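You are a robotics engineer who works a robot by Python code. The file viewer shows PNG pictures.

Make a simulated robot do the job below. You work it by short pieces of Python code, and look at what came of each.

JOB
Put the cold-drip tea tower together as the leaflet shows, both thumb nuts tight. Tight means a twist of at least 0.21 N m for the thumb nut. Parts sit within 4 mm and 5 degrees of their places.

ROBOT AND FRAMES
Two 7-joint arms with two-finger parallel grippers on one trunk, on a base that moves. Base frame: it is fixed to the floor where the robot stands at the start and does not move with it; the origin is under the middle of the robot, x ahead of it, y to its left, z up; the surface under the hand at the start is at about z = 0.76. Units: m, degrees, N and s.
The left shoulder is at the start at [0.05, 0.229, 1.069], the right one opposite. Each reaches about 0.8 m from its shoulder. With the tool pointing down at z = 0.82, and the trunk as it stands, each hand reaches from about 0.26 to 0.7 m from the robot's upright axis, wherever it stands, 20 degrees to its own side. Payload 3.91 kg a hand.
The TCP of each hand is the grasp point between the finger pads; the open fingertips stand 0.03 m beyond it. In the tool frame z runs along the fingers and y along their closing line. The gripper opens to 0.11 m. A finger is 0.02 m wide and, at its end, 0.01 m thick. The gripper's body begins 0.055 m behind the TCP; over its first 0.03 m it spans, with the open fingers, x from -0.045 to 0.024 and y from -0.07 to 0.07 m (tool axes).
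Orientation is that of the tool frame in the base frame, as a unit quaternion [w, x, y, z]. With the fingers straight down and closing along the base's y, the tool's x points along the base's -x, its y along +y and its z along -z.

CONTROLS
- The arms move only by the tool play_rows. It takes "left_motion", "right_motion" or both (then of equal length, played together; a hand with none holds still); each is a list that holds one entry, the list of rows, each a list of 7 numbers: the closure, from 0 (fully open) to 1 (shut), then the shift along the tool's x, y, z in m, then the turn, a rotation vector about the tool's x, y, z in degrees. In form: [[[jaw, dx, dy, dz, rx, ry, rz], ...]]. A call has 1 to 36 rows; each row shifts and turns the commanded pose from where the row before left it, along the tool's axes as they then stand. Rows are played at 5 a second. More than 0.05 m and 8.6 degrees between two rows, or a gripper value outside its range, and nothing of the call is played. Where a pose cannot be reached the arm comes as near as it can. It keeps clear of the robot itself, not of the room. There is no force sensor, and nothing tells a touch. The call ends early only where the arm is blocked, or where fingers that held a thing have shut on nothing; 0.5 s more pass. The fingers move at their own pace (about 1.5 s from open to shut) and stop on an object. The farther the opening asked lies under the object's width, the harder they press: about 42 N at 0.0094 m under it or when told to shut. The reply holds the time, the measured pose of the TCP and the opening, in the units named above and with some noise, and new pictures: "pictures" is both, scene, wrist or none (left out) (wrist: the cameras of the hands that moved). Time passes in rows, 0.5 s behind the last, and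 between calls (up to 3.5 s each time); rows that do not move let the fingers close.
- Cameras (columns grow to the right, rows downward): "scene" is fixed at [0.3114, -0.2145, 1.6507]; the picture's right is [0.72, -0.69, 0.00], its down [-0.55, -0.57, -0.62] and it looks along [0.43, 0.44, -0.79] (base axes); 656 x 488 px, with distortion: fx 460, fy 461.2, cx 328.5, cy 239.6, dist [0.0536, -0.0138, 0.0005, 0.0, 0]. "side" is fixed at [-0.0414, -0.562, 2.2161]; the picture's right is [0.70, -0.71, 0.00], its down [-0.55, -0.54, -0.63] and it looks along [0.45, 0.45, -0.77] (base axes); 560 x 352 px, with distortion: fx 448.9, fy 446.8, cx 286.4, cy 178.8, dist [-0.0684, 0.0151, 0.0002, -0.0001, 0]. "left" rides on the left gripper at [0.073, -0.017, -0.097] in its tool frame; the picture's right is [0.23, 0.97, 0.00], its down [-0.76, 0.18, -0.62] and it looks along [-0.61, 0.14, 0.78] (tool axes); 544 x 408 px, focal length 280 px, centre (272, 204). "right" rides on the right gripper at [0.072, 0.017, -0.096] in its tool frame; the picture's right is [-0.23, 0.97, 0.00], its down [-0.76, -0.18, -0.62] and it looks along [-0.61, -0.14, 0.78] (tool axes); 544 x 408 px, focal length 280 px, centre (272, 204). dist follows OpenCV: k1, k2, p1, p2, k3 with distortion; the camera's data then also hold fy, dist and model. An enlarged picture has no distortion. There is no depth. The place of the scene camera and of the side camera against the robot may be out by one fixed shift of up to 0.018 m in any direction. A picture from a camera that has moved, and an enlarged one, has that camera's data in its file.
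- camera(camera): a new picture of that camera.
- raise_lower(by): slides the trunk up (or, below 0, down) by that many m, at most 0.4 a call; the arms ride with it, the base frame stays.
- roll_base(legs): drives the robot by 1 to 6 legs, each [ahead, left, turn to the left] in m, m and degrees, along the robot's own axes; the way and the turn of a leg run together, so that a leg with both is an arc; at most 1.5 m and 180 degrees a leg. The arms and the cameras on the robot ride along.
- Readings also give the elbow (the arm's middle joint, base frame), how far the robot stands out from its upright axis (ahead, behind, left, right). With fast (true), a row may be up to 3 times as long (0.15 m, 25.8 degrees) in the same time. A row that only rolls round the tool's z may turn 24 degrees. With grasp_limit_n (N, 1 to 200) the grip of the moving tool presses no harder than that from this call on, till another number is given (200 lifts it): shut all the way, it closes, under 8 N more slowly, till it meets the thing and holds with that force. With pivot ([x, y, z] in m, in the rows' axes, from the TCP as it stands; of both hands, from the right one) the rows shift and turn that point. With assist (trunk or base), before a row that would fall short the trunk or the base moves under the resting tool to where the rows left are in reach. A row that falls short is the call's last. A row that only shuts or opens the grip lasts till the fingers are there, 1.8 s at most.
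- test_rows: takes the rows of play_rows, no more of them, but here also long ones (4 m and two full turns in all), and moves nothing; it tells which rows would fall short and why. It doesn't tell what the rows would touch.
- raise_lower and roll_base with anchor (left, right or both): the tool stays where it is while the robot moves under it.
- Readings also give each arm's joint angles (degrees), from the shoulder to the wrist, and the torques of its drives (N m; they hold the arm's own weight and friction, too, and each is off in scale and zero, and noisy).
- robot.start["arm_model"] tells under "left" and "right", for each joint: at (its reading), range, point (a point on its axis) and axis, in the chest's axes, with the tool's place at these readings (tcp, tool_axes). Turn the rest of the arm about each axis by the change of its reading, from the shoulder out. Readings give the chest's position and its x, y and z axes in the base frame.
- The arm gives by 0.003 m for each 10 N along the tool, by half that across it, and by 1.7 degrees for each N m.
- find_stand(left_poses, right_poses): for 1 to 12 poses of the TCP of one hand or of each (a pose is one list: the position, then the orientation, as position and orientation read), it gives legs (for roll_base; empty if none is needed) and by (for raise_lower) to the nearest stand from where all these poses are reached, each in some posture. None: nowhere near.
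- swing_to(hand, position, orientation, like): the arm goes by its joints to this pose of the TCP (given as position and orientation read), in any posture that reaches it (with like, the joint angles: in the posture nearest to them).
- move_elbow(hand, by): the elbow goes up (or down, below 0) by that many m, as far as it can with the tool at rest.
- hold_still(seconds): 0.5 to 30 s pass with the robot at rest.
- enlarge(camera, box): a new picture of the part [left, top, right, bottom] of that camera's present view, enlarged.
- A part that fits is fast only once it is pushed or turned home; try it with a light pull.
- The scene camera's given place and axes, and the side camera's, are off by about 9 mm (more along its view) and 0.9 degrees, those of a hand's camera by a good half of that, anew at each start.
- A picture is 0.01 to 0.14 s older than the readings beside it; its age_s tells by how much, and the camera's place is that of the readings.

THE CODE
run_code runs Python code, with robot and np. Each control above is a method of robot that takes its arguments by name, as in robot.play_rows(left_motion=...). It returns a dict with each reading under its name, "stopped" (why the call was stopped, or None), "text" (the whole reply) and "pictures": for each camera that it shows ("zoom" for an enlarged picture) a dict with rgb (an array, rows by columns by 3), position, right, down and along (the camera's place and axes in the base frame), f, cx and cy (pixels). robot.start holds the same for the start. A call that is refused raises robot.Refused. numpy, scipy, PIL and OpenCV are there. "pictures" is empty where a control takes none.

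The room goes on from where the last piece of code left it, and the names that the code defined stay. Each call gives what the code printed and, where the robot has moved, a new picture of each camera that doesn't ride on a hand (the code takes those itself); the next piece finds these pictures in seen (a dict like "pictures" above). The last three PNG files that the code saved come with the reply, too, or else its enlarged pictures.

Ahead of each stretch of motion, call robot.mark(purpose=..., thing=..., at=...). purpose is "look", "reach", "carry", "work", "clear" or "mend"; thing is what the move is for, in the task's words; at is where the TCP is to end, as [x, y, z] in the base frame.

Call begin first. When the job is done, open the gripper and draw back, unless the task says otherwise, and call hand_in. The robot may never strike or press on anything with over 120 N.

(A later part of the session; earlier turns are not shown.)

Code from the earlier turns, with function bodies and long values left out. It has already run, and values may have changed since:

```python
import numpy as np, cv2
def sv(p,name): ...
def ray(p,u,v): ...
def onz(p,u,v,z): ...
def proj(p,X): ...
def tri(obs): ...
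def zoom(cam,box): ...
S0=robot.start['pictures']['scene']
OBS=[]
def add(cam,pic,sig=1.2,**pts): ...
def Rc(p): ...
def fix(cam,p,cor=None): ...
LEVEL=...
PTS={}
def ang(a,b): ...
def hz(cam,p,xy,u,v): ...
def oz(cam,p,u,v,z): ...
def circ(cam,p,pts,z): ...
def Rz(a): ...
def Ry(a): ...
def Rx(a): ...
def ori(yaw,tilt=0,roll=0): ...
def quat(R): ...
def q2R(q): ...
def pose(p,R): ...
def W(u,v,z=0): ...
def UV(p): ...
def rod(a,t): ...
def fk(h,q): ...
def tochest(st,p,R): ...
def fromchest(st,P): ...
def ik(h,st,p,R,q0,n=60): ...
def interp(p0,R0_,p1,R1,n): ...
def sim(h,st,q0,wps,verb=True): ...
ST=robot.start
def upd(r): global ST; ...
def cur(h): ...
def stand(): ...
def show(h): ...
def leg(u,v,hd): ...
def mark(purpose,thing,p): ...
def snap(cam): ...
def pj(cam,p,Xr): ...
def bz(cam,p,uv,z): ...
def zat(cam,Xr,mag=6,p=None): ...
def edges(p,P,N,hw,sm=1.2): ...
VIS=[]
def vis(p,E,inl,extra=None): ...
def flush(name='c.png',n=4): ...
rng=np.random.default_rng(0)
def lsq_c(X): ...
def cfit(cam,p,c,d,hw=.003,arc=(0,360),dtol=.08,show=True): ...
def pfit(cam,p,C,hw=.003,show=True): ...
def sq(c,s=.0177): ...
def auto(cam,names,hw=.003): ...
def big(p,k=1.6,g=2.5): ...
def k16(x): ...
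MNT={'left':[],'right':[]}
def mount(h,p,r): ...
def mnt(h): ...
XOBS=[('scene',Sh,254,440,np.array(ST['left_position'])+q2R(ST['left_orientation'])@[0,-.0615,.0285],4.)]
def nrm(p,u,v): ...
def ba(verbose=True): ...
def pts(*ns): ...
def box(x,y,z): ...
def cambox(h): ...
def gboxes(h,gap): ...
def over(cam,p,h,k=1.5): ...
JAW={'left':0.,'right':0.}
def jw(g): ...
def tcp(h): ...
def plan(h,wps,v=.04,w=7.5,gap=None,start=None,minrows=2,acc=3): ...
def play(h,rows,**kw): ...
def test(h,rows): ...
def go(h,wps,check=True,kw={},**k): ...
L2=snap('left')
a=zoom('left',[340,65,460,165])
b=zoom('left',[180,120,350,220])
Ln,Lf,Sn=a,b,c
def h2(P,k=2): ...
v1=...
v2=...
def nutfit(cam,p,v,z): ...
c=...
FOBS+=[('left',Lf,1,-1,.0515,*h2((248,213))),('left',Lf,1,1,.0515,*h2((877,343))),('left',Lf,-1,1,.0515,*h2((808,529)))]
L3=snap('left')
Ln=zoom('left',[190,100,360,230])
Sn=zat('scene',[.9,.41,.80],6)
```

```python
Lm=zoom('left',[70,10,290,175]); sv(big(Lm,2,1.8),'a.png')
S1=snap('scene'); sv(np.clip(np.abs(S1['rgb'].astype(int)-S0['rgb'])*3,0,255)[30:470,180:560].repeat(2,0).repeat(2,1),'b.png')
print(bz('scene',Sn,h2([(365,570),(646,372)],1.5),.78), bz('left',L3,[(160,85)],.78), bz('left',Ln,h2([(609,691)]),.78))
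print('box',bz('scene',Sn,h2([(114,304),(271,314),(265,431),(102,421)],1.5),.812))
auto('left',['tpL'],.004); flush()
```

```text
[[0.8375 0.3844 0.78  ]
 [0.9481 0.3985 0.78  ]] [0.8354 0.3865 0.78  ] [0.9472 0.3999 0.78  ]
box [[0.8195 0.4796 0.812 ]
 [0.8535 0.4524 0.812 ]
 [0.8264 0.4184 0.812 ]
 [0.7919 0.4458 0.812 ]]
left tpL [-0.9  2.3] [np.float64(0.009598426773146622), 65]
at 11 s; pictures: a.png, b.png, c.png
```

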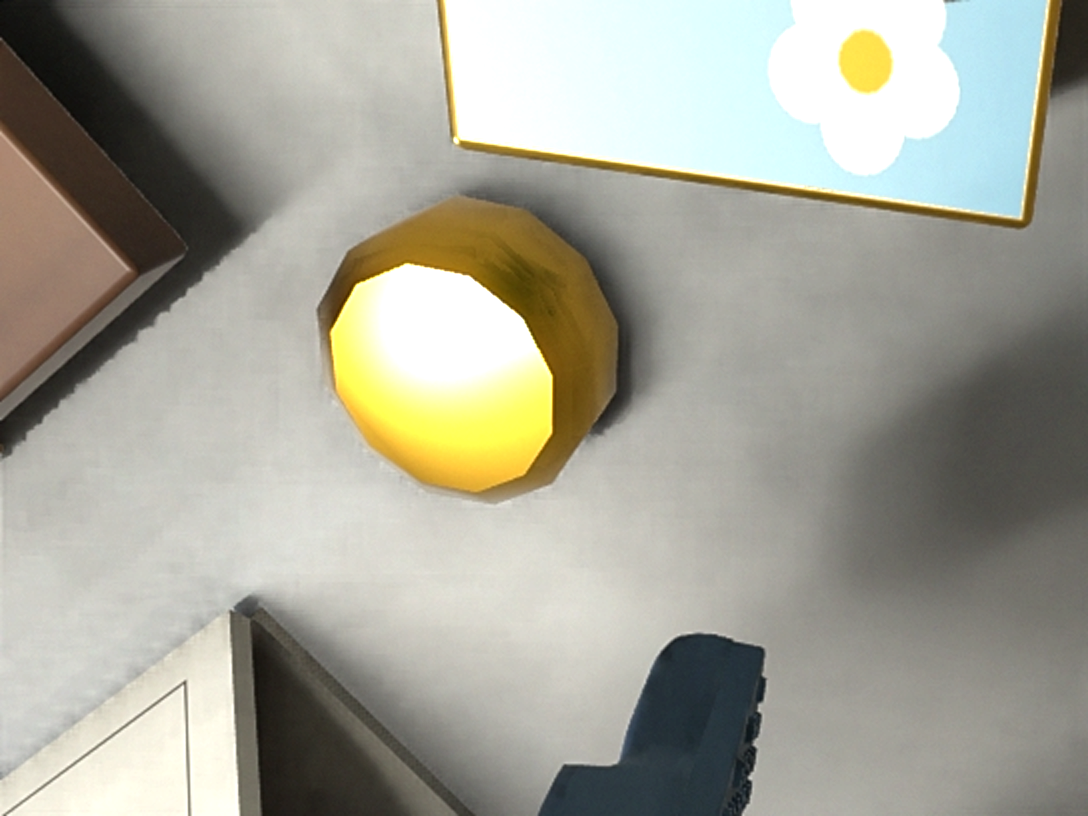

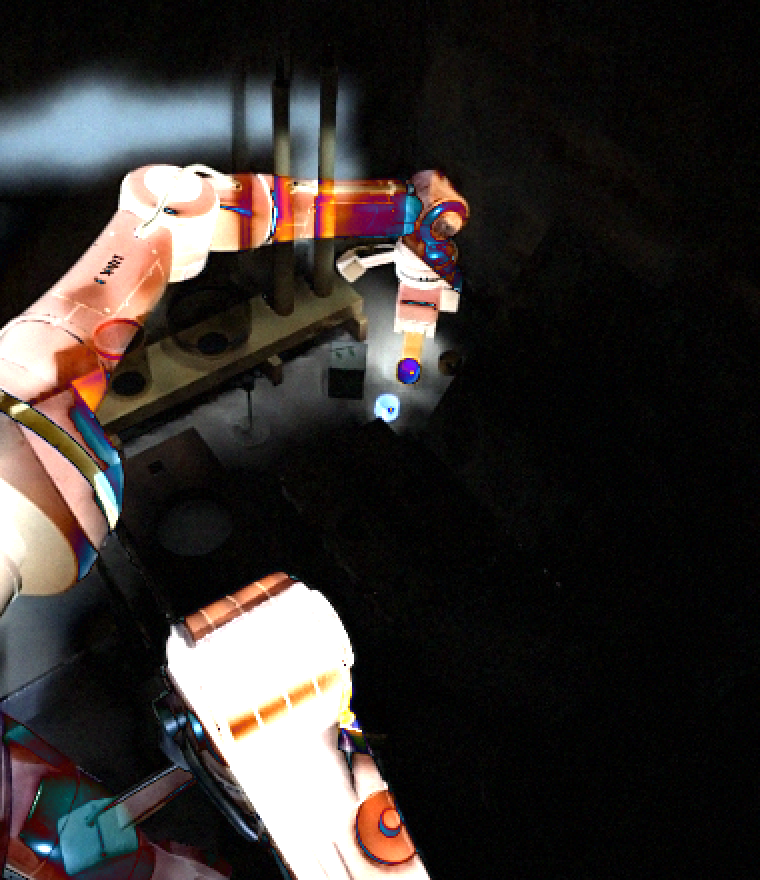

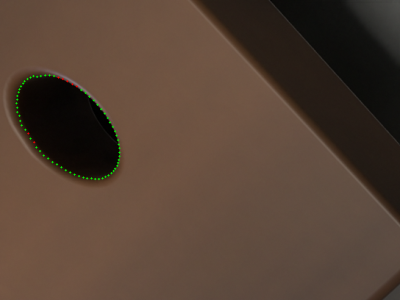

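```python
OBS.pop()
v=h2([(408,262),(470,274),(524,317),(553,376),(552,435),(522,477),(472,492),(417,479),(367,440),(336,388),(330,331),(356,284)])
c,d,ph=nutfit('left',Lm,v,.78);print(c,d,ph); add('left',Lm,sig=1,nut1b=pj('left',Lm,c),bx1=h2((456,145)),bx2=h2((1029,224)),leafc=h2((186,681)),tp2=h2((136,273)))
v=h2([(602,615),(650,622),(690,647),(710,685),(701,725),(664,756),(615,767),(565,760),(524,735),(507,699),(516,657),(553,626)])
c,d,ph=nutfit('left',Ln,v,.78);print(c,d,ph); add('left',Ln,sig=1,nut2=pj('left',Ln,c))
add('scene',Sn,nut1b=h2((365,570),1.5),bx1=h2((265,431),1.5),bx2=h2((271,314),1.5))
FOBS+=[('left',Ln,1,-1,.0452,*h2((230,258))),('left',Ln,1,1,.0452,*h2((776,367))),('left',Ln,-1,1,.0452,*h2((707,555)))]
LEVEL+=[['bx1','bx2']]; LEVEL[4].append('nut1b')
t,R=tcp('left'); XOBS.append(('scene',Sn,*h2((463,438),1.5),W(*(t+R@[0,-.0226-.008,.0285])),3.))
ba(); pts('sL','sR','nut1b','nut2','p1','p2','filt','fun','tpL','tpR','leaf0','bx1')
for z in(.754,.757,.76):
    c,d=circ('left',Ln,h2([(496,549),(536,511),(596,492),(657,501),(706,535)]),z);print(z,c-PTS['nut2'][:2],d)
print([m[0] for m in MNT['left']])
```

```text
[0.8361 0.3855 0.78  ] 0.024134395708176604 15.96795509386305
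[0.9476 0.3996 0.78  ] 0.02380454974634242 18.554621363276443
outliers []
finger/x res [-0.1  0.7 -0.4 -0.1 -0.1 -0.2 -0.5  0.6 -0.8 -0.4  0.4  0.9  0.3  0.7 -0.1 -1.8  0.5  0.   0.4 -0.4 -0.   0.1  0.4 -0.5 -0.3 -0.   0.1 -0.6 -0.3 -1.9 -0.4
 -1.5] FP [0.01   0.0007 0.0297]
scene [0.9 1.5 4.3] [ 0.71 -0.29 -0.33]
side [-6.8 -3.3 -5.3] [ 0.39  0.03 -0.13]
left [ 2.  -0.3 -7.8] [-0.15  0.32  0.33]
right [  3.4  -2.3 -12.9] [-0.12 -0.08  0.24]
sd sR [0.0008 0.0007 0.0017] view noise max [0.0002 0.0006 0.0002 0.0017 0.0008 0.001 ]
sL [0.5497 0.442  0.7955]; sR [0.5495 0.2726 0.7954]; nut1b [0.8358 0.3851 0.7815]; nut2 [0.9469 0.3996 0.7815]; p1 [0.7924 0.55   1.159 ]; p2 [0.8532 0.5525 1.159 ]; filt [0.6788 0.4495 0.7645]; fun [ 0.6612 -0.0489  0.7847]; tpL [0.7835 0.3451 0.7858]; tpR [0.7855 0.1753 0.7857]; leaf0 [0.8431 0.3318 0.7655]; bx1 [0.8219 0.4161 0.8178]
0.754 [ 0.0046 -0.003 ] 0.03147281462813444
0.757 [ 0.0028 -0.0017] 0.030961934176003562
0.76 [ 0.0009 -0.0003] 0.030451053723849677
[array([ 0.0719, -0.0171, -0.0966]), array([ 0.0728, -0.0169, -0.0952]), array([ 0.072 , -0.0159, -0.0982]), array([ 0.0732, -0.0155, -0.098 ])]
at 11 s; pictures: none, as the robot has not moved
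```

```python
N2=UV(PTS['nut2']); Rn=ori(-41.5,14); G2=np.r_[N2[:2],.773]-.0245*Rn[:,2]
mark('reach','thumb nut',G2)
go('left',[(G2+[-.002,.002,.03],Rn),(G2,Rn)],v=.02,w=5)
sv(big(zoom('left',[170,90,370,240]),1.5,2),'a.png'); sv(big(zat('scene',[.92,.41,.82],5),1.2,1.5),'b.png')
```

```text
{"left joints allow a turn about the tool's z of": [130.0, -210.0]}
t 12.6 stop None left p [0.9446 0.4036 0.7961] z [ 0.1775 -0.1548 -0.9719] yaw -41.22 gap 0.0452 
  q [-2.1, 73.2, -3.1, 38.6, 92.9, -63.4, -42.8] tq [3.4, 16.66, 3.0, 1.42, 0.08, 0.19, 0.08] elbow [0.623 0.424 1.065] stand [  0.168   0.152 -52.1     1.158]
at 13 s; pictures: scene, side, a.png, b.png
```

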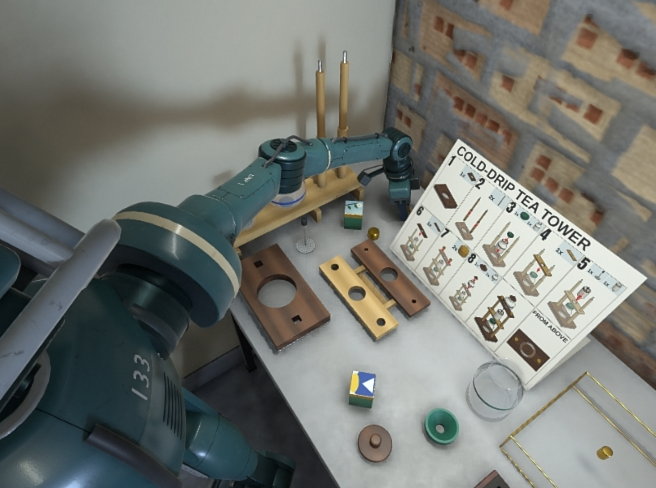

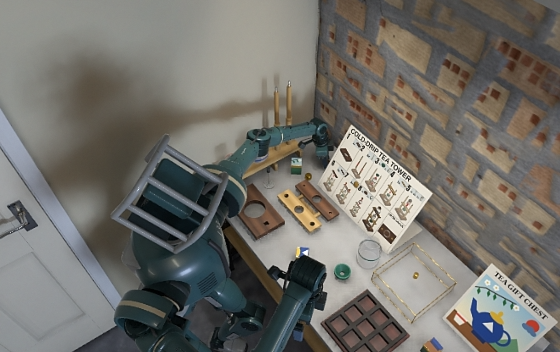

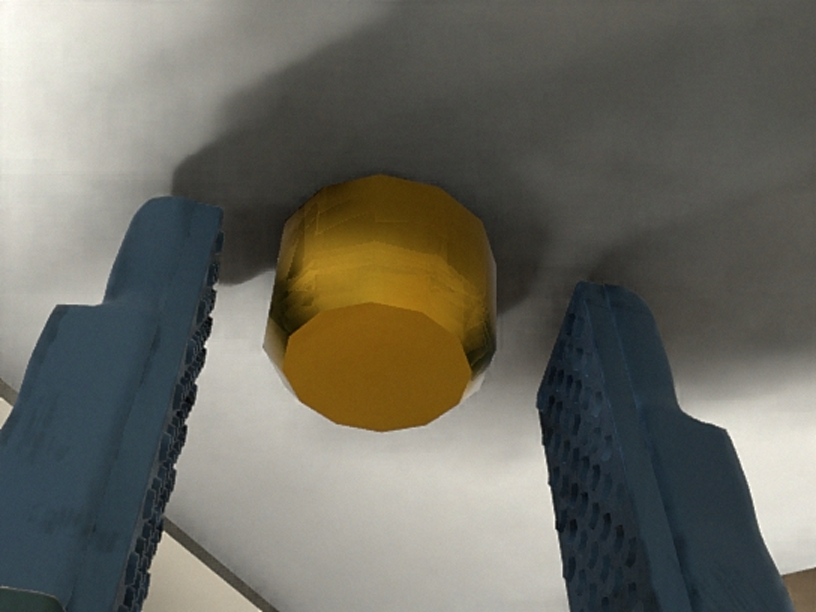

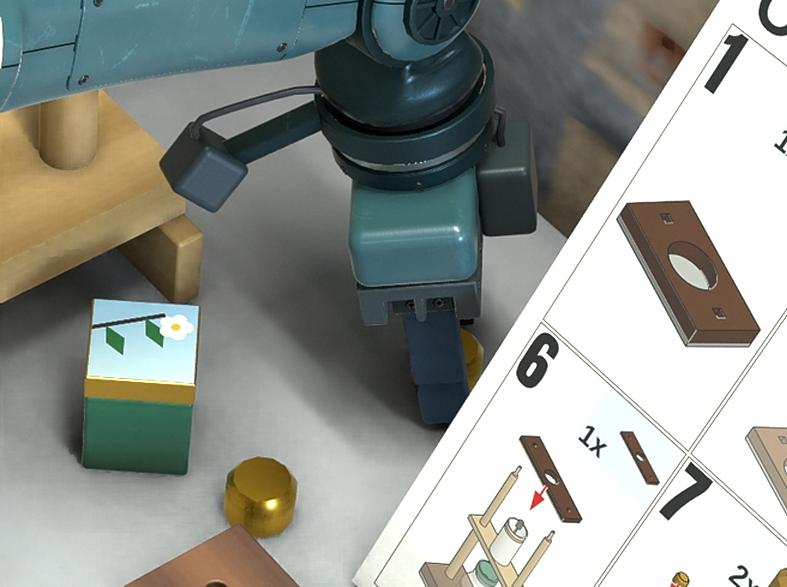

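```python
def grip(h,n,j=1.):
    r=play(h,[[j,0,0,0,0,0,0]],grasp_limit_n=n); print('gap',ST[h+'_finger_gap'],'t',ST['time']); return ST[h+'_finger_gap']
g=grip('left',20)
assert .024<g<.033
zg=tcp('left')[0][2]
T2=np.array([.795,.065,.773])-.0245*Rn[:,2]; T2[2]=zg
mark('carry','thumb nut',T2)
go('left',[([.925,.41,.85],Rn),([.82,.37,.88],Rn),([.79,.22,.875],Rn),(T2+[0,0,.03],Rn)])
sv(snap('left'),'a.png')
```

```text
{"left joints allow a turn about the tool's z of": [130.0, -210.0]}
gap 0.0287 t 13.9
{"left joints allow a turn about the tool's z of": [200.0, -250.0]}
t 17.5 stop None left p [0.7901 0.0691 0.8246] z [ 0.1795 -0.1601 -0.9706] yaw -41.59 gap 0.0287 
  q [14.6, 59.7, -18.1, 96.9, 54.8, -79.7, 26.0] tq [7.97, 9.27, 4.8, 3.36, -0.13, 0.31, 0.04] elbow [0.624 0.37  1.005] stand [  0.167   0.152 -52.1     1.159]
at 17 s; pictures: scene, side, a.png
```

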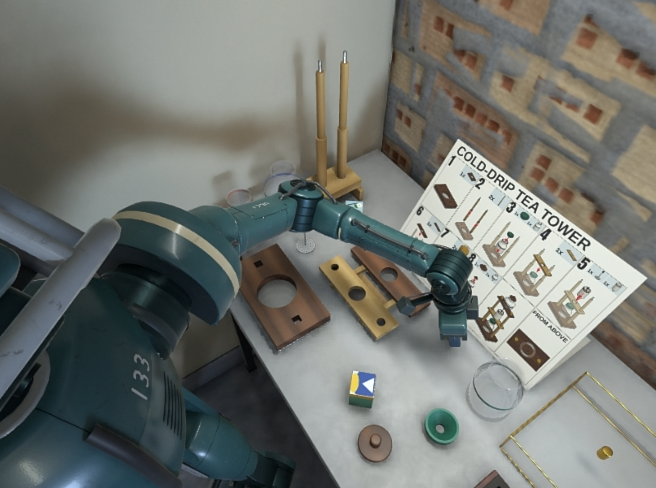

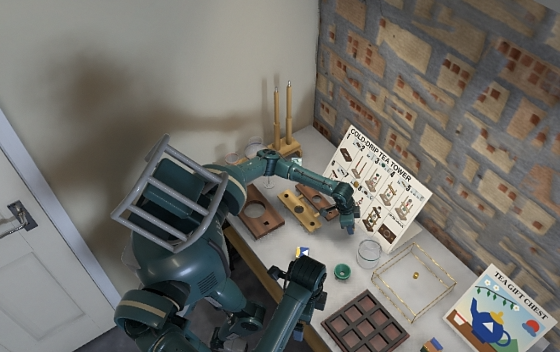

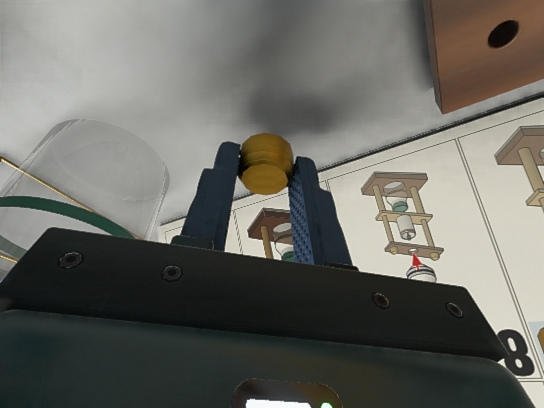

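```python
def release(h,gap):
    r=play(h,[[jw(gap),0,0,0,0,0,0]]); print('gap',ST[h+'_finger_gap'],'t',ST['time'])
go('left',[(T2+[0,0,-.0003],Rn)],v=.02,check=False)
release('left',.045)
N1=UV(PTS['nut1b']); Rm=ori(-104); G1=np.r_[N1[:2],.795]
mark('reach','thumb nut',G1)
go('left',[(T2+[0,0,.04],Rn),([.79,.22,.87],ori(-75)),([.825,.365,.865],ori(-102)),(G1+[0,0,.05],Rm)])
p=snap('left'); im=p['rgb'].copy(); cv2.circle(im,tuple(map(int,pj('left',p,N1))),2,(255,0,0),-1); sv(big({'rgb':im},1.5,1.6),'a.png'); sv(big(zat('scene',[.84,.39,.82],5),1.2,1.5),'b.png')
```

```text
{"left joints allow a turn about the tool's z of": [200.0, -250.0]}
t 18.7 stop None left p [0.7902 0.0692 0.7971] z [ 0.1795 -0.1601 -0.9706] yaw -41.59 gap 0.0287 
  q [13.4, 57.6, -19.4, 94.1, 52.6, -76.3, 25.0] tq [7.89, 8.67, 4.67, 3.47, -0.21, 0.28, 0.0] elbow [0.618 0.364 0.997] stand [  0.167   0.152 -52.1     1.159]
{"left joints allow a turn about the tool's z of": [200.0, -250.0]}
gap 0.0451 t 19.2
{"left joints allow a turn about the tool's z of": [90.0, -280.0]}
t 22.4 stop None left p [0.8343 0.385  0.8445] z [-0.0014  0.0015 -1.    ] yaw -104.08 gap 0.0451 
  q [12.6, 106.1, -62.5, 80.6, 121.7, -47.4, -84.9] tq [2.99, 14.21, 2.76, -1.63, -0.17, -0.01, 0.13] elbow [0.616 0.446 1.23 ] stand [  0.167   0.152 -52.1     1.16 ]
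at 22 s; pictures: scene, side, a.png, b.png
```

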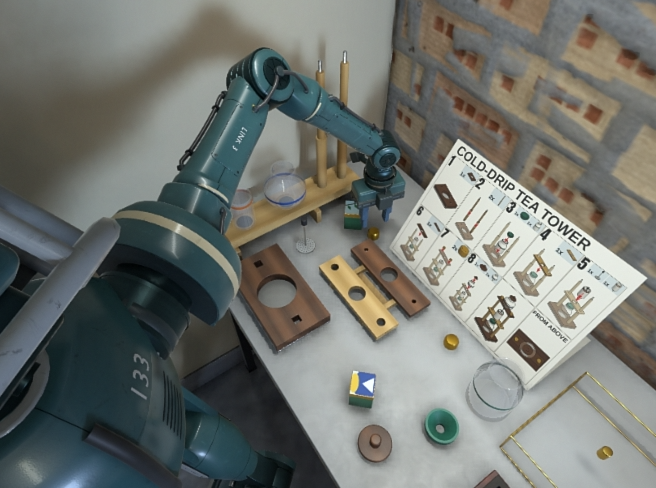

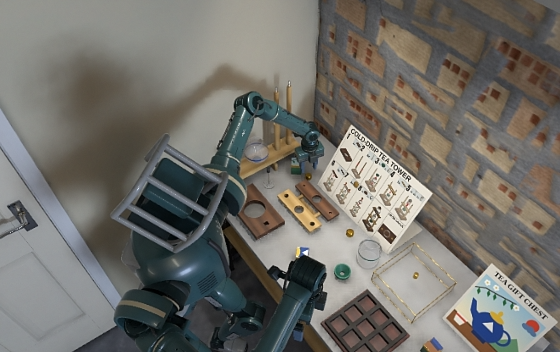

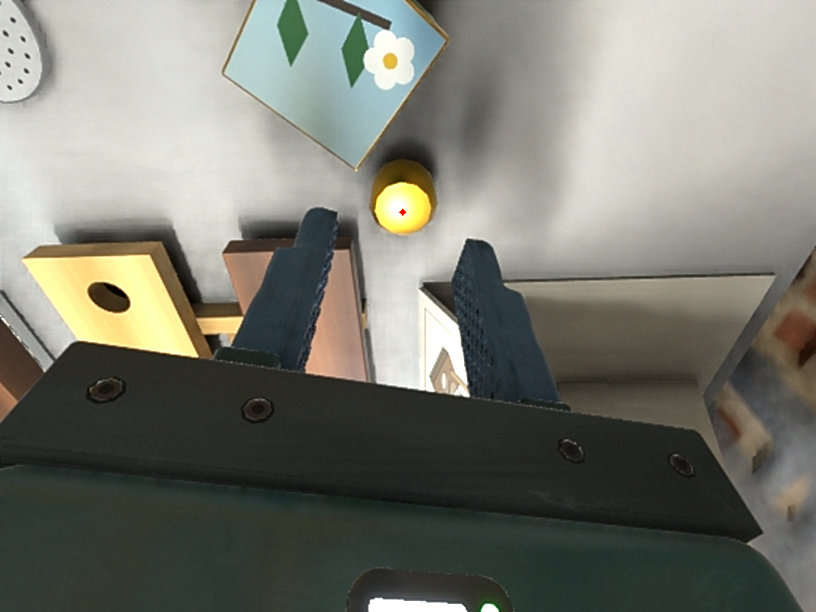

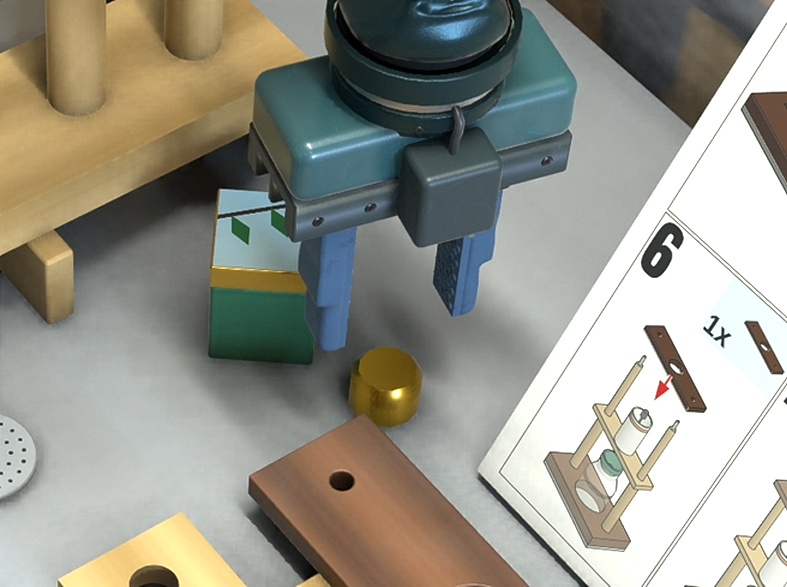

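```python
_play=play
def play(h,rows,**kw):
    for i in range(0,len(rows),36):
        r=upd(robot.play_rows(**{h+'_motion':[rows[i:i+36]]},**kw)); JAW[h]=rows[i:i+36][-1][0]
        if r['stopped']: print('STOPPED',r['stopped']); break
    ex=[k for k in r if k not in robot.start and 'allow a turn' not in k]
    if ex: print({k:r[k] for k in ex})
    for hh in('left','right'): mount(hh,snap(hh),r)
    return r
add('left',p,sig=.7,bx1=h2((356,170),1.5),bx2=h2((449,39),1.5),nut1b=h2((403,208),1.5),sh1=h2((23,258),1.5),sh2=h2((151,256),1.5),tp1=h2((222,255),1.5))
auto('left',['shL']); VIS.clear()
go('left',[(G1,Rm)],v=.025,check=False)
g=grip('left',20); assert .024<g<.033
zg=tcp('left')[0][2]; T1=np.array([.725,.072,zg-.0003])
mark('carry','thumb nut',T1)
go('left',[(G1+[0,0,.05],Rm),([.80,.30,.86],ori(-92)),([.735,.11,.85],ori(-55)),(T1+[0,0,.025],ori(-50)),(T1,ori(-50))])
release('left',.045)
mark('clear','thumb nut',[.73,.10,.90])
go('left',[(T1+[0,0,.05],ori(-50)),([.74,.12,.95],ori(-40))])
ba(); pts('sL','sR','p1','p2','filt','fun','tpL','tpR','leaf0','bx1')
```

```text
left shL [1.  1.2] [np.float64(0.019045746882155292), 72]
t 23.8 stop None left p [0.8356 0.3838 0.7949] z [ 0.0001  0.0028 -1.    ] yaw -103.99 gap 0.0451 
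  q [11.3, 98.9, -62.7, 75.6, 118.6, -44.8, -84.3] tq [3.04, 14.27, 2.69, -1.47, -0.16, 0.0, 0.06] elbow [0.624 0.44  1.195] stand [  0.166   0.152 -52.1     1.16 ]
gap 0.0287 t 25.4
t 28.6 stop None left p [0.7256 0.0722 0.7971] z [-0.0007 -0.0019 -1.    ] yaw -49.9 gap 0.0287 
  q [17.8, 57.0, -26.2, 98.5, 58.5, -89.8, 23.3] tq [7.88, 8.45, 4.26, 3.68, -0.08, -0.01, 0.11] elbow [0.625 0.355 0.997] stand [  0.166   0.153 -52.1     1.16 ]
gap 0.0446 t 29.1
t 30.9 stop None left p [0.74   0.1196 0.9507] z [ 0.0053 -0.0035 -1.    ] yaw -39.95 gap 0.0446 
  q [19.8, 76.5, -14.4, 109.7, 79.6, -99.4, 34.9] tq [6.89, 8.96, 4.56, 1.52, -0.08, -0.01, 0.06] elbow [0.641 0.401 1.094] stand [  0.166   0.153 -52.1     1.16 ]
outliers []
finger/x res [-0.4  0.5 -0.7 -0.2  0.1 -0.1 -0.4  0.6 -0.8 -0.2  0.4  1.   0.3  0.5 -0.  -2.   0.7  0.   0.2 -0.4 -0.3  0.1  0.6 -0.5 -0.6 -0.1 -0.1 -0.7 -0.5 -2.1 -0.7
 -1.8] FP [0.0099 0.0005 0.0296]
scene [1.1 1.6 4.5] [ 0.7  -0.29 -0.31]
side [-6.9 -3.2 -5.7] [ 0.38  0.05 -0.11]
left [ 2.2 -0.2 -7.1] [-0.13  0.31  0.35]
right [  3.3  -2.3 -12.6] [-0.1  -0.09  0.24]
sd sR [0.0007 0.0007 0.0016] view noise max [0.0002 0.0008 0.0002 0.0018 0.0005 0.0008]
sL [0.5501 0.4423 0.7945]; sR [0.5499 0.2728 0.7945]; p1 [0.7931 0.5503 1.1583]; p2 [0.854  0.5527 1.1583]; filt [0.6793 0.4498 0.7634]; fun [ 0.6615 -0.0491  0.7839]; tpL [0.784  0.3451 0.7849]; tpR [0.7859 0.1752 0.7848]; leaf0 [0.8437 0.3319 0.7646]; bx1 [0.8224 0.4162 0.8168]
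at 31 s; pictures: scene, side, 195_zoom.png
```

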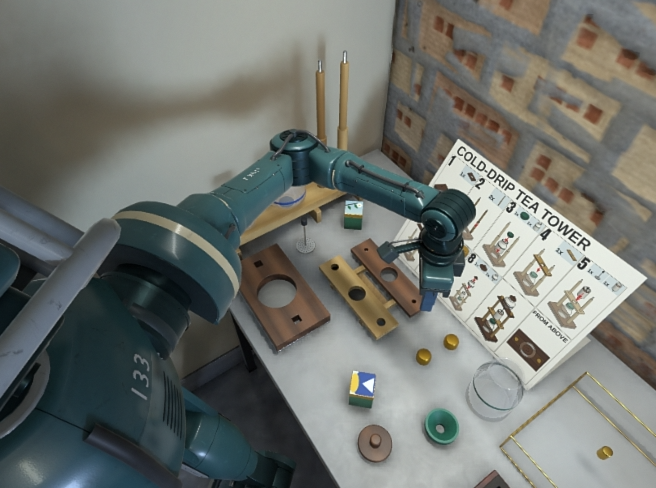

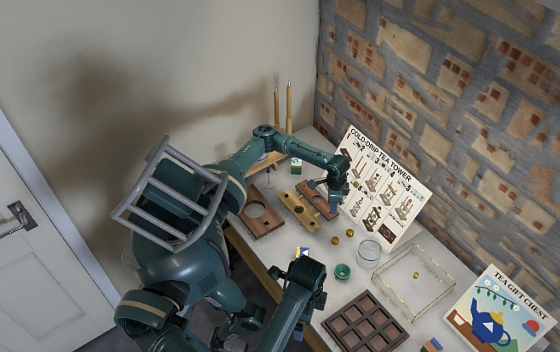

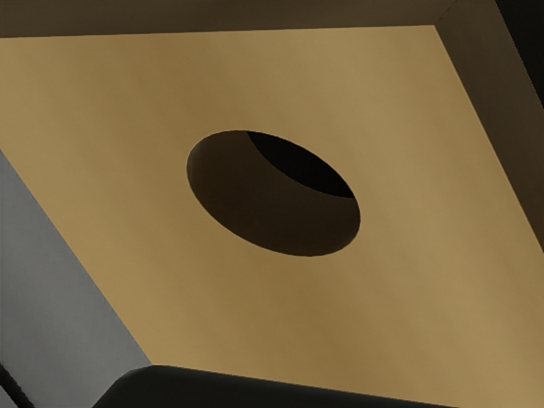

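```python
L4=snap('left'); L4n=zoom('left',[140,40,400,235]); sv(big(L4n,2,1.6),'b.png')
P2=UV(PTS['p2'])
mark('reach','post',[P2[0],P2[1],1.118])
upd(robot.raise_lower(by=0.122)); show('left')
go('left',[([.79,.33,1.19],ori(-18)),([.845,.51,1.21],ori(-2)),([P2[0],P2[1],1.203],ori(0))],gap=.04)
L5=snap('left'); sv(big(L5,2,1.4),'a.png')
```

```text
t 33.0 stop None left p [0.7389 0.122  1.0712] z [ 0.0033 -0.003  -1.    ] yaw -39.9 gap 0.0446 
  q [19.5, 76.0, -14.0, 109.6, 79.2, -99.7, 34.8] tq [7.36, 9.85, 4.91, 1.56, 0.04, -0.14, 0.08] elbow [0.642 0.402 1.211] stand [  0.166   0.152 -52.1     1.282]
t 36.5 stop None left p [0.8542 0.5516 1.207 ] z [ 0.0036  0.0043 -1.    ] yaw 0.02 gap 0.042 
  q [37.1, 116.9, -60.3, 48.6, 118.6, -89.8, -10.0] tq [-1.13, 12.73, 3.09, -1.82, -0.17, 0.0, 0.08] elbow [0.559 0.482 1.387] stand [  0.166   0.152 -52.1     1.282]
at 36 s; pictures: scene, side, b.png, a.png
```

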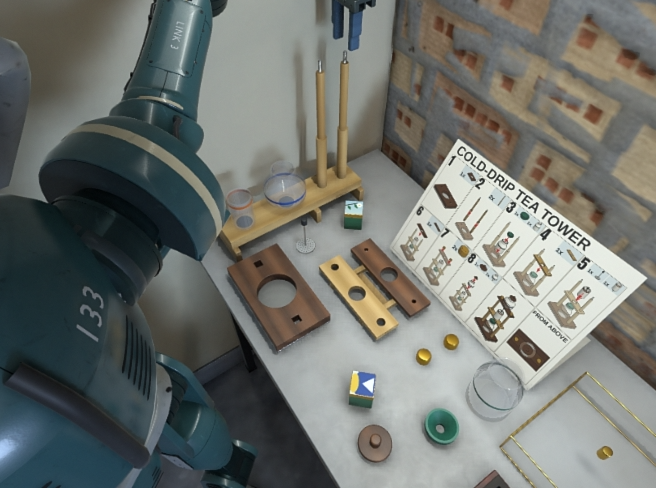

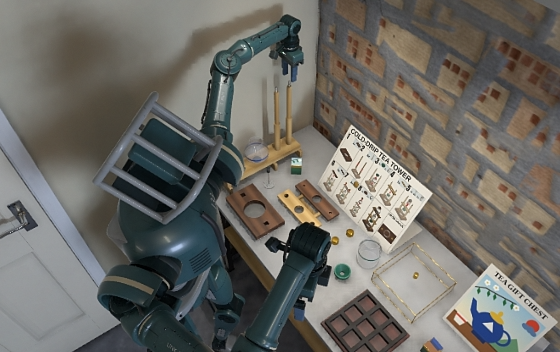

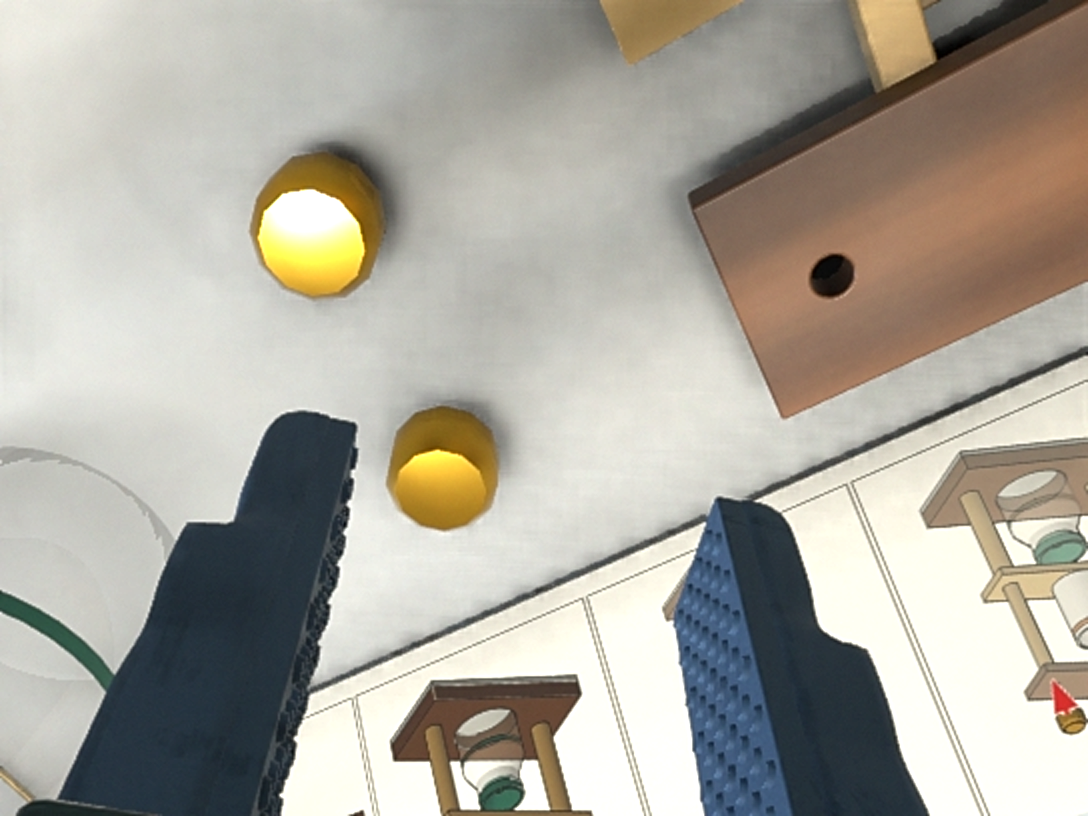

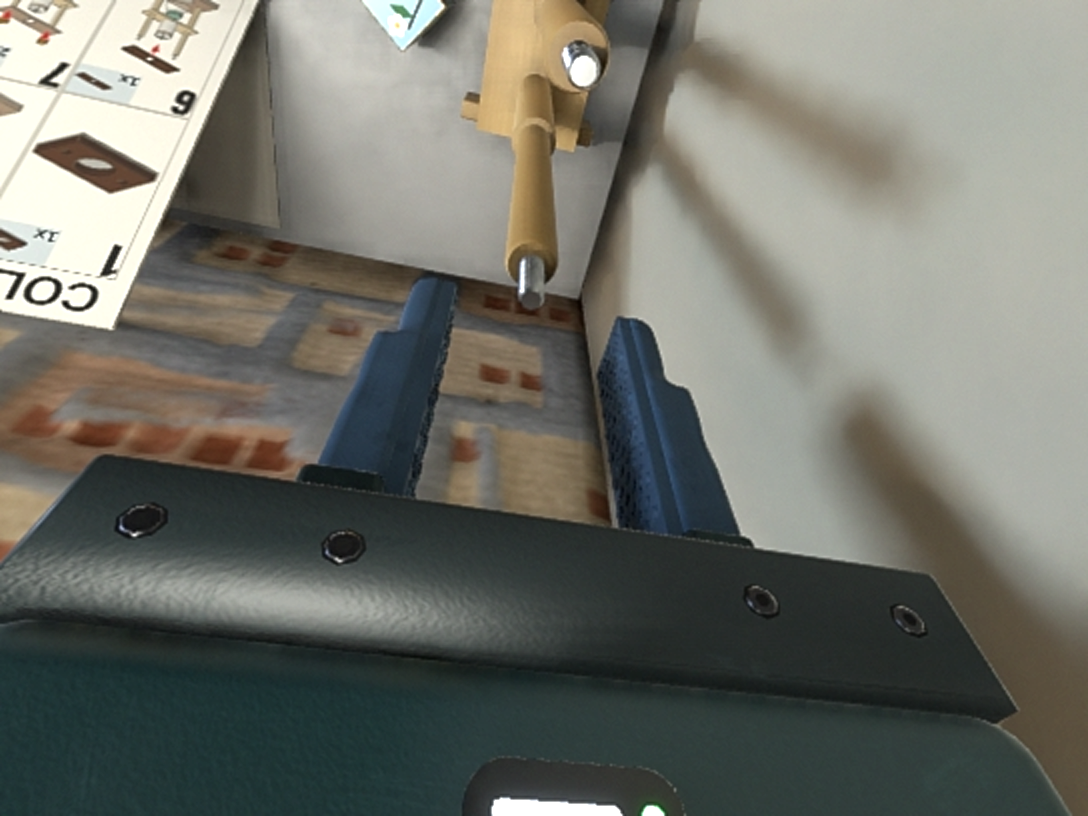

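```python
La=zat('left',UV(PTS['p2']),5); Lb2=zat('left',UV(PTS['p1'])+[0,-.008,0],4); Sa=zat('scene',UV(PTS['p2']),6); Sn=zat('scene',[.76,.07,.78],6)
sv(np.hstack([big(La,1.5,1.3),big(Lb2,1.5,1.3)]),'a.png'); sv(np.hstack([Sa['rgb'],Sn['rgb']]),'b.png')
print(pj('left',La,UV(PTS['p2']))*1.5,pj('left',Lb2,UV(PTS['p1']))*1.5,pj('scene',Sa,[UV(PTS['p2']),UV(PTS['p1'])]))
```

```text
[407.8282 305.6814] [506.3123 208.8191] [[329.7048 243.4777]
 [179.8948 301.4311]]
at 36 s; pictures: a.png, b.png
```

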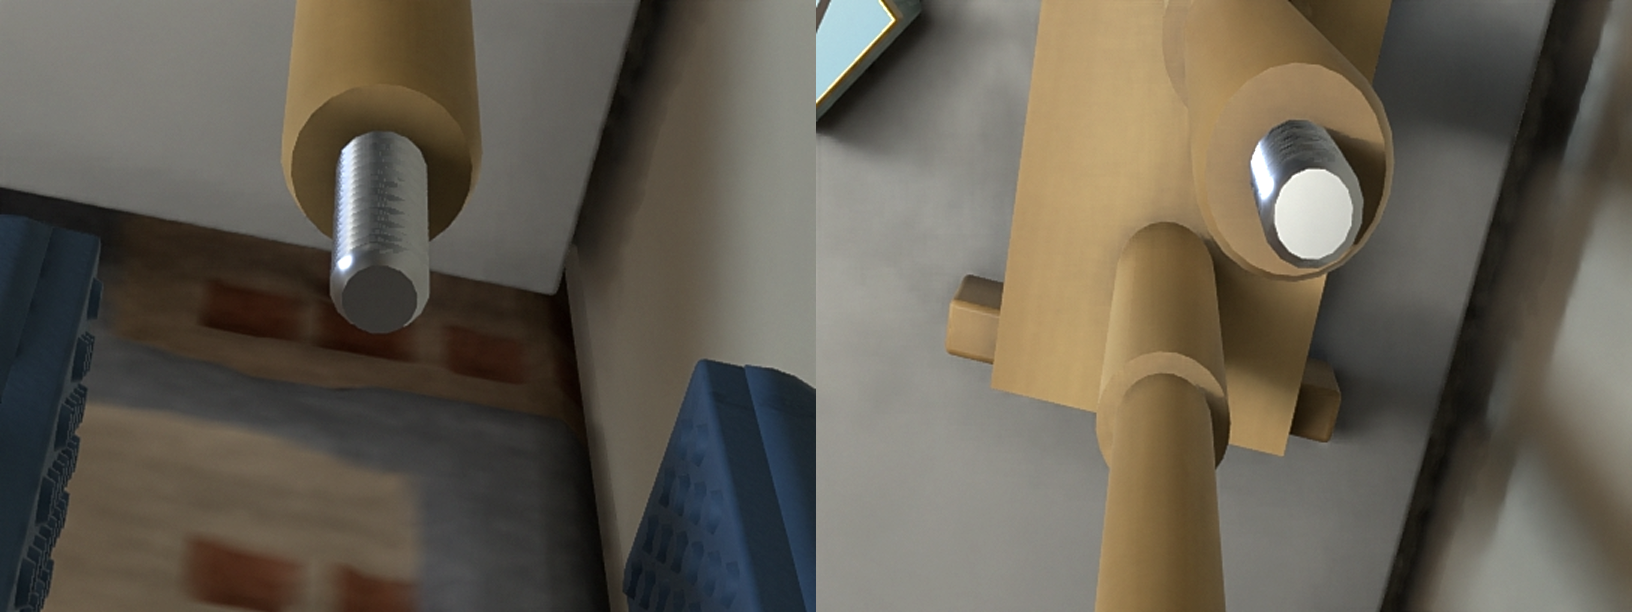

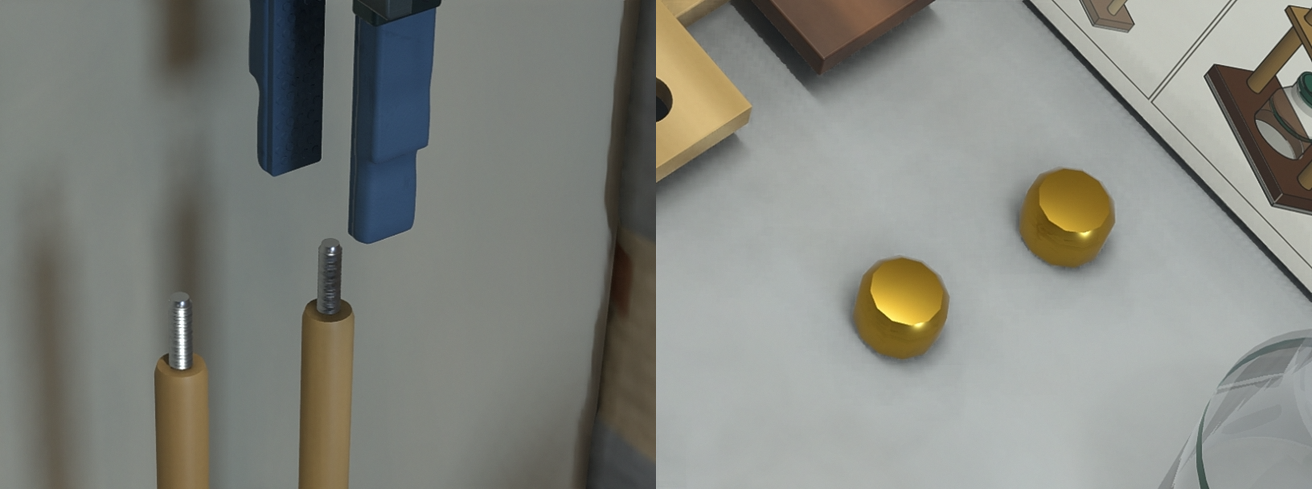

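```python
OBS[:]=[o for o in OBS if not(o[0] in('p1','p2') and o[1]=='scene')]
add('left',La,sig=1,p2=h2((380,299),1.5)); add('left',Lb2,sig=1,p1=h2((497,213),1.5),bx2=h2((80,21),1.5)); add('scene',Sa,sig=.8,p2=(330,244),p1=(181,298))
add('scene',Sn,sig=.8,nA=(251,291),nB=(416,200)); add('left',L4n,sig=.7,nA=h2((311,242)),nB=h2((442,489)),tpR=h2((832,276)),sh3=h2((633,65)),tp3=h2((785,419)))
LEVEL[4]+=['nA','nB']
t,R=tcp('left')
for uv,sx in(((275,178),1),((322,161),-1)): XOBS.append(('scene',Sa,*uv,W(*(t+R@[sx*.01,.021+.0005,.0296])),2.))
FOBS+=[('left',La,1,-1,.042,*h2((102,237),1.5)),('left',La,1,1,.042,*h2((700,357),1.5)),('left',La,-1,1,.042,*h2((620,585),1.5))]
ba(); pts('sL','sR','p1','p2','nA','nB','globeH')
print('rack end',bz('left',Lb2,h2([(175,387),(468,457),(225,0),(577,0)],1.5),.822)); print('foot2',circ('left',Lb2,h2([(301,260),(322,232),(352,222),(380,232),(399,265)],1.5),.822))
P2=UV(PTS['p2']); GP=np.r_[P2[:2],P2[2]-.041]
go('left',[(GP,ori(0))],v=.025)
sv(big(snap('left'),2,1.4),'a.png'); sv(zat('scene',GP,6),'b.png')
```

```text
outliers [('bx2', 'left', array([-71.2,  60.8]))]
finger/x res [-0.   0.5 -0.3  0.  -0.2  0.5 -1.1  1.3 -0.4 -0.4  1.1  1.3  0.1  0.3 -0.2 -1.7  0.5  0.1  0.3  0.  -0.5  0.7  0.4 -0.4 -0.4  0.3 -0.3 -0.1 -0.6 -0.8  0.4
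  0.6  0.5 -1.5 -2.3 -1.9 -0.4 -1.2 -3.1  0.1 -1.7 -0.1] FP [0.0101 0.0007 0.03  ]
scene [6.2 0.  1.8] [ 0.66 -0.58 -0.22]
side [ 1.2 -5.7 -9.8] [ 0.33 -0.21 -0.01]
left [ 2.8 -1.6 -7.8] [-0.58  0.18  0.16]
right [  3.2  -2.6 -13.1] [-0.18 -0.05  0.28]
sd sR [0.0007 0.0007 0.0013] view noise max [0.0005 0.0009 0.0005 0.0091 0.0022 0.0037]
sL [0.5492 0.4416 0.7974]; sR [0.5492 0.2718 0.7974]; p1 [0.7942 0.5489 1.1618]; p2 [0.8537 0.5499 1.1617]; nA [0.7263 0.071  0.7816]; nB [0.795  0.0653 0.7815]; globeH [0.6857 0.5464 0.8293]
rack end [[0.8929 0.5101 0.822 ]
 [0.8922 0.5904 0.822 ]
 [0.8079 0.5088 0.822 ]
 [0.7891 0.5891 0.822 ]]
foot2 (array([0.9405, 0.3925]), np.float64(0.02630770166654821))
t 38.3 stop None left p [0.8544 0.5485 1.1184] z [-0.0038 -0.0023 -1.    ] yaw 0.02 gap 0.042 
  q [45.9, 113.6, -76.1, 54.1, 120.0, -78.8, -8.3] tq [-0.57, 10.73, 3.14, -2.2, -0.11, -0.02, 0.05] elbow [0.561 0.489 1.358] stand [  0.166   0.152 -52.1     1.282]
at 38 s; pictures: scene, side, a.png, b.png
```

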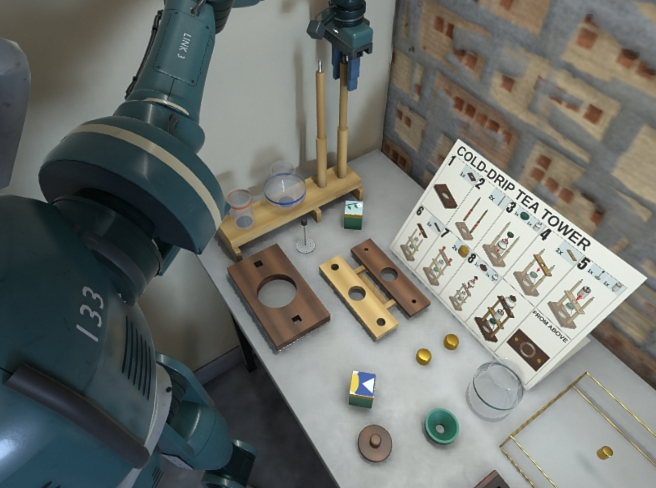

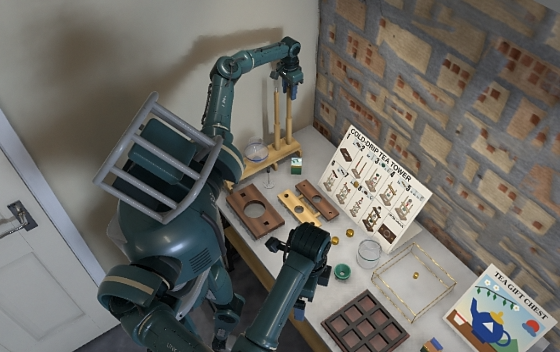

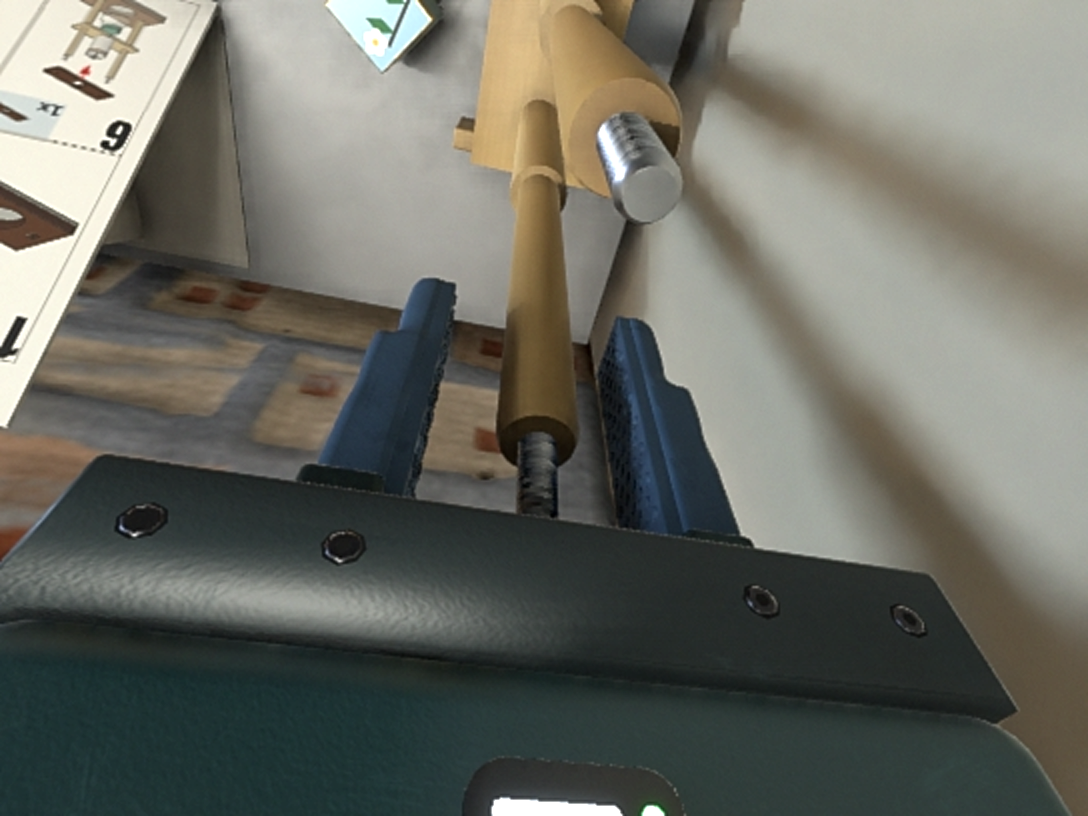

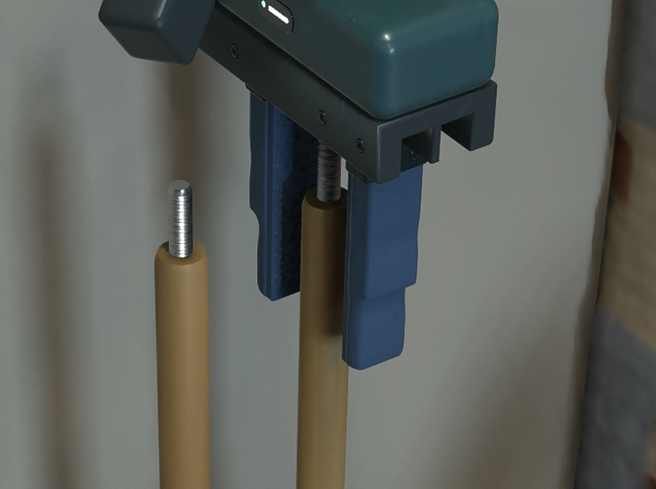

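```python
OBS[:]=[o for o in OBS if not(o[0]=='bx2' and o[2] is Lb2)]
L6=snap('left'); Lp=zoom('left',[260,30,390,127]); Sa2=zat('scene',GP,6)
c,d,n=cfit('left',Lp,bz('left',L6,h2((651,193)),1.159),.0058,hw=.0005,dtol=.15);print(c,d,n); add('left',Lp,sig=1,p1=pj('left',Lp,c))
add('left',L6,sig=.5,bx2=h2((383,72))); add('left',L5,sig=.5,bx2=h2((403,50)))
t,R=tcp('left'); XOBS.append(('scene',Sa2,272,302,W(*(t+R@[.01,.0215,.0298])),2.))
ba(); pts('sL','sR','p1','p2','nA','nB','globeH')
def axisfit(cam,p,a,b,d,hw=.003,show=True):
    "silhouette edges of a cylinder from a to b (room frame): returns plane (origin, normal) through the axis and the half angle-derived distances"
    q=fix(cam,p); o=UV(q['position']); a=np.array(a,float);b=np.array(b,float); t=(b-a)/np.linalg.norm(b-a); n=np.cross(t,a-o); n/=np.linalg.norm(n); ns=[];EE=[];II=[]
    sc=p['f']/((W(*(a+b)/2)-q['position'])@q['along'])
    for s in(1,-1):
        P=pj(cam,p,a+(b-a)*np.linspace(0,1,50)[:,None]+s*n*d/2); T=P[-1]-P[0]; T/=np.linalg.norm(T); N=np.tile([T[1],-T[0]],(50,1))
        E,ok=edges(p,P,N,hw*sc); E=E[ok]; best=None
        for _ in range(200):
            j,k=rng.choice(len(E),2,replace=False); u=E[j]-E[k]; u/=np.linalg.norm(u)
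            if abs(u@T)<.998: continue
            inl=abs((E-E[k])@[u[1],-u[0]])<.8
            if best is None or inl.sum()>best.sum(): best=inl
        D=np.array([UV(ray(q,*e)[1]) for e in E[best]]); m=np.linalg.svd(D)[2][2]; ns.append(m*np.sign(m@n)); EE+=list(E);II+=list(best)
    if show: vis(p,EE,II)
    m=ns[0]+ns[1]; m/=np.linalg.norm(m)
    return o,m,d/2/np.sin(np.arccos(ns[0]@ns[1])/2)
def meet(A,B,z):
    M=np.array([A[1][:2],B[1][:2]]); return np.r_[np.linalg.solve(M,[A[1]@A[0]-A[1][2]*z,B[1]@B[0]-B[1][2]*z]),z]
P2=UV(PTS['p2']); a=np.r_[P2[:2],1.08]; b=np.r_[P2[:2],.99]
A=axisfit('left',zat('left',(a+b)/2,3),a,b,.0177); B=axisfit('scene',zat('scene',(a+b)/2,5),a,b,.0177)
print(meet(A,B,1.11),meet(A,B,.83),A[2],t); flush()
```

```text
[0.7926 0.5503 1.159 ] 0.0059609214058466775 54
outliers []
finger/x res [-0.5  0.9 -0.8  0.5  0.  -0.2 -0.6  0.8 -0.8 -0.1  0.6  1.4  0.2  0.3 -0.1 -1.9  0.7  0.3  0.1 -0.4 -0.4  0.4  0.6 -0.3 -0.6 -0.  -0.2 -0.4 -0.2 -0.5  0.
  0.   0.5 -1.8 -0.4 -2.2 -0.8 -1.1 -1.4 -0.9 -0.1 -0.9  0.8  1.6] FP [0.01   0.0005 0.0289]
scene [0.4 2.2 3.3] [ 0.77 -0.25 -0.29]
side [-7.2 -2.7 -7.6] [ 0.42  0.05 -0.07]
left [ 2.1  0.1 -7.7] [-0.15  0.36  0.43]
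right [  3.3  -1.7 -13.1] [-0.05 -0.08  0.28]
sd sR [0.0006 0.0007 0.0013] view noise max [0.0002 0.0008 0.0003 0.0017 0.0007 0.0006]
sL [0.5501 0.4426 0.7953]; sR [0.5497 0.2729 0.7953]; p1 [0.7932 0.5498 1.1608]; p2 [0.8527 0.5506 1.1608]; nA [0.726  0.0714 0.7816]; nB [0.7948 0.0657 0.7815]; globeH [0.6869 0.5474 0.8274]
[0.8527 0.5507 1.11  ] [0.8526 0.5505 0.83  ] 0.07875456041816624 [0.8544 0.5488 1.1187]
at 38 s; pictures: c.png
```

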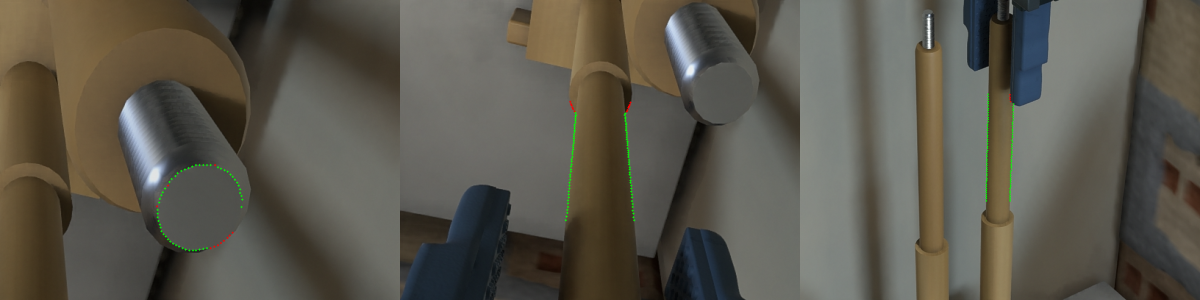

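```python
GP=np.array([.8527,.5507,1.119])
rows=plan('left',[(GP,ori(0))],gap=.03)+[[1,0,0,0,0,0,0]]
play('left',rows,grasp_limit_n=200); show('left')
ZG=tcp('left')[0][2]
mark('carry','post',[.5501,.4426,1.087])
go('left',[(GP+[0,0,.05],ori(0))],v=.012)
Sa=zat('scene',[.8527,.5507,.85],6); sv(big(Sa,1.5,1.4),'a.png'); sv(big(zat('left',[.8527,.5507,.87],4),1.5,1.3),'b.png')
```

```text
t 39.5 stop None left p [0.8514 0.5515 1.1193] z [ 0.0016  0.0042 -1.    ] yaw 0.02 gap 0.0173 
  q [46.2, 114.3, -76.7, 55.1, 119.9, -78.0, -8.0] tq [-0.46, 11.38, 3.27, -2.41, -0.18, 0.09, 0.12] elbow [0.561 0.492 1.362] stand [  0.166   0.152 -52.1     1.282]
t 41.1 stop None left p [0.8534 0.5505 1.1697] z [-0.0018 -0.0022 -1.    ] yaw 0.13 gap 0.0173 
  q [40.9, 116.0, -67.4, 51.9, 119.8, -85.0, -9.1] tq [-0.92, 12.75, 3.32, -2.09, -0.13, -0.06, 0.12] elbow [0.559 0.483 1.375] stand [  0.166   0.152 -52.1     1.282]
at 41 s; pictures: scene, side, a.png, b.png
```

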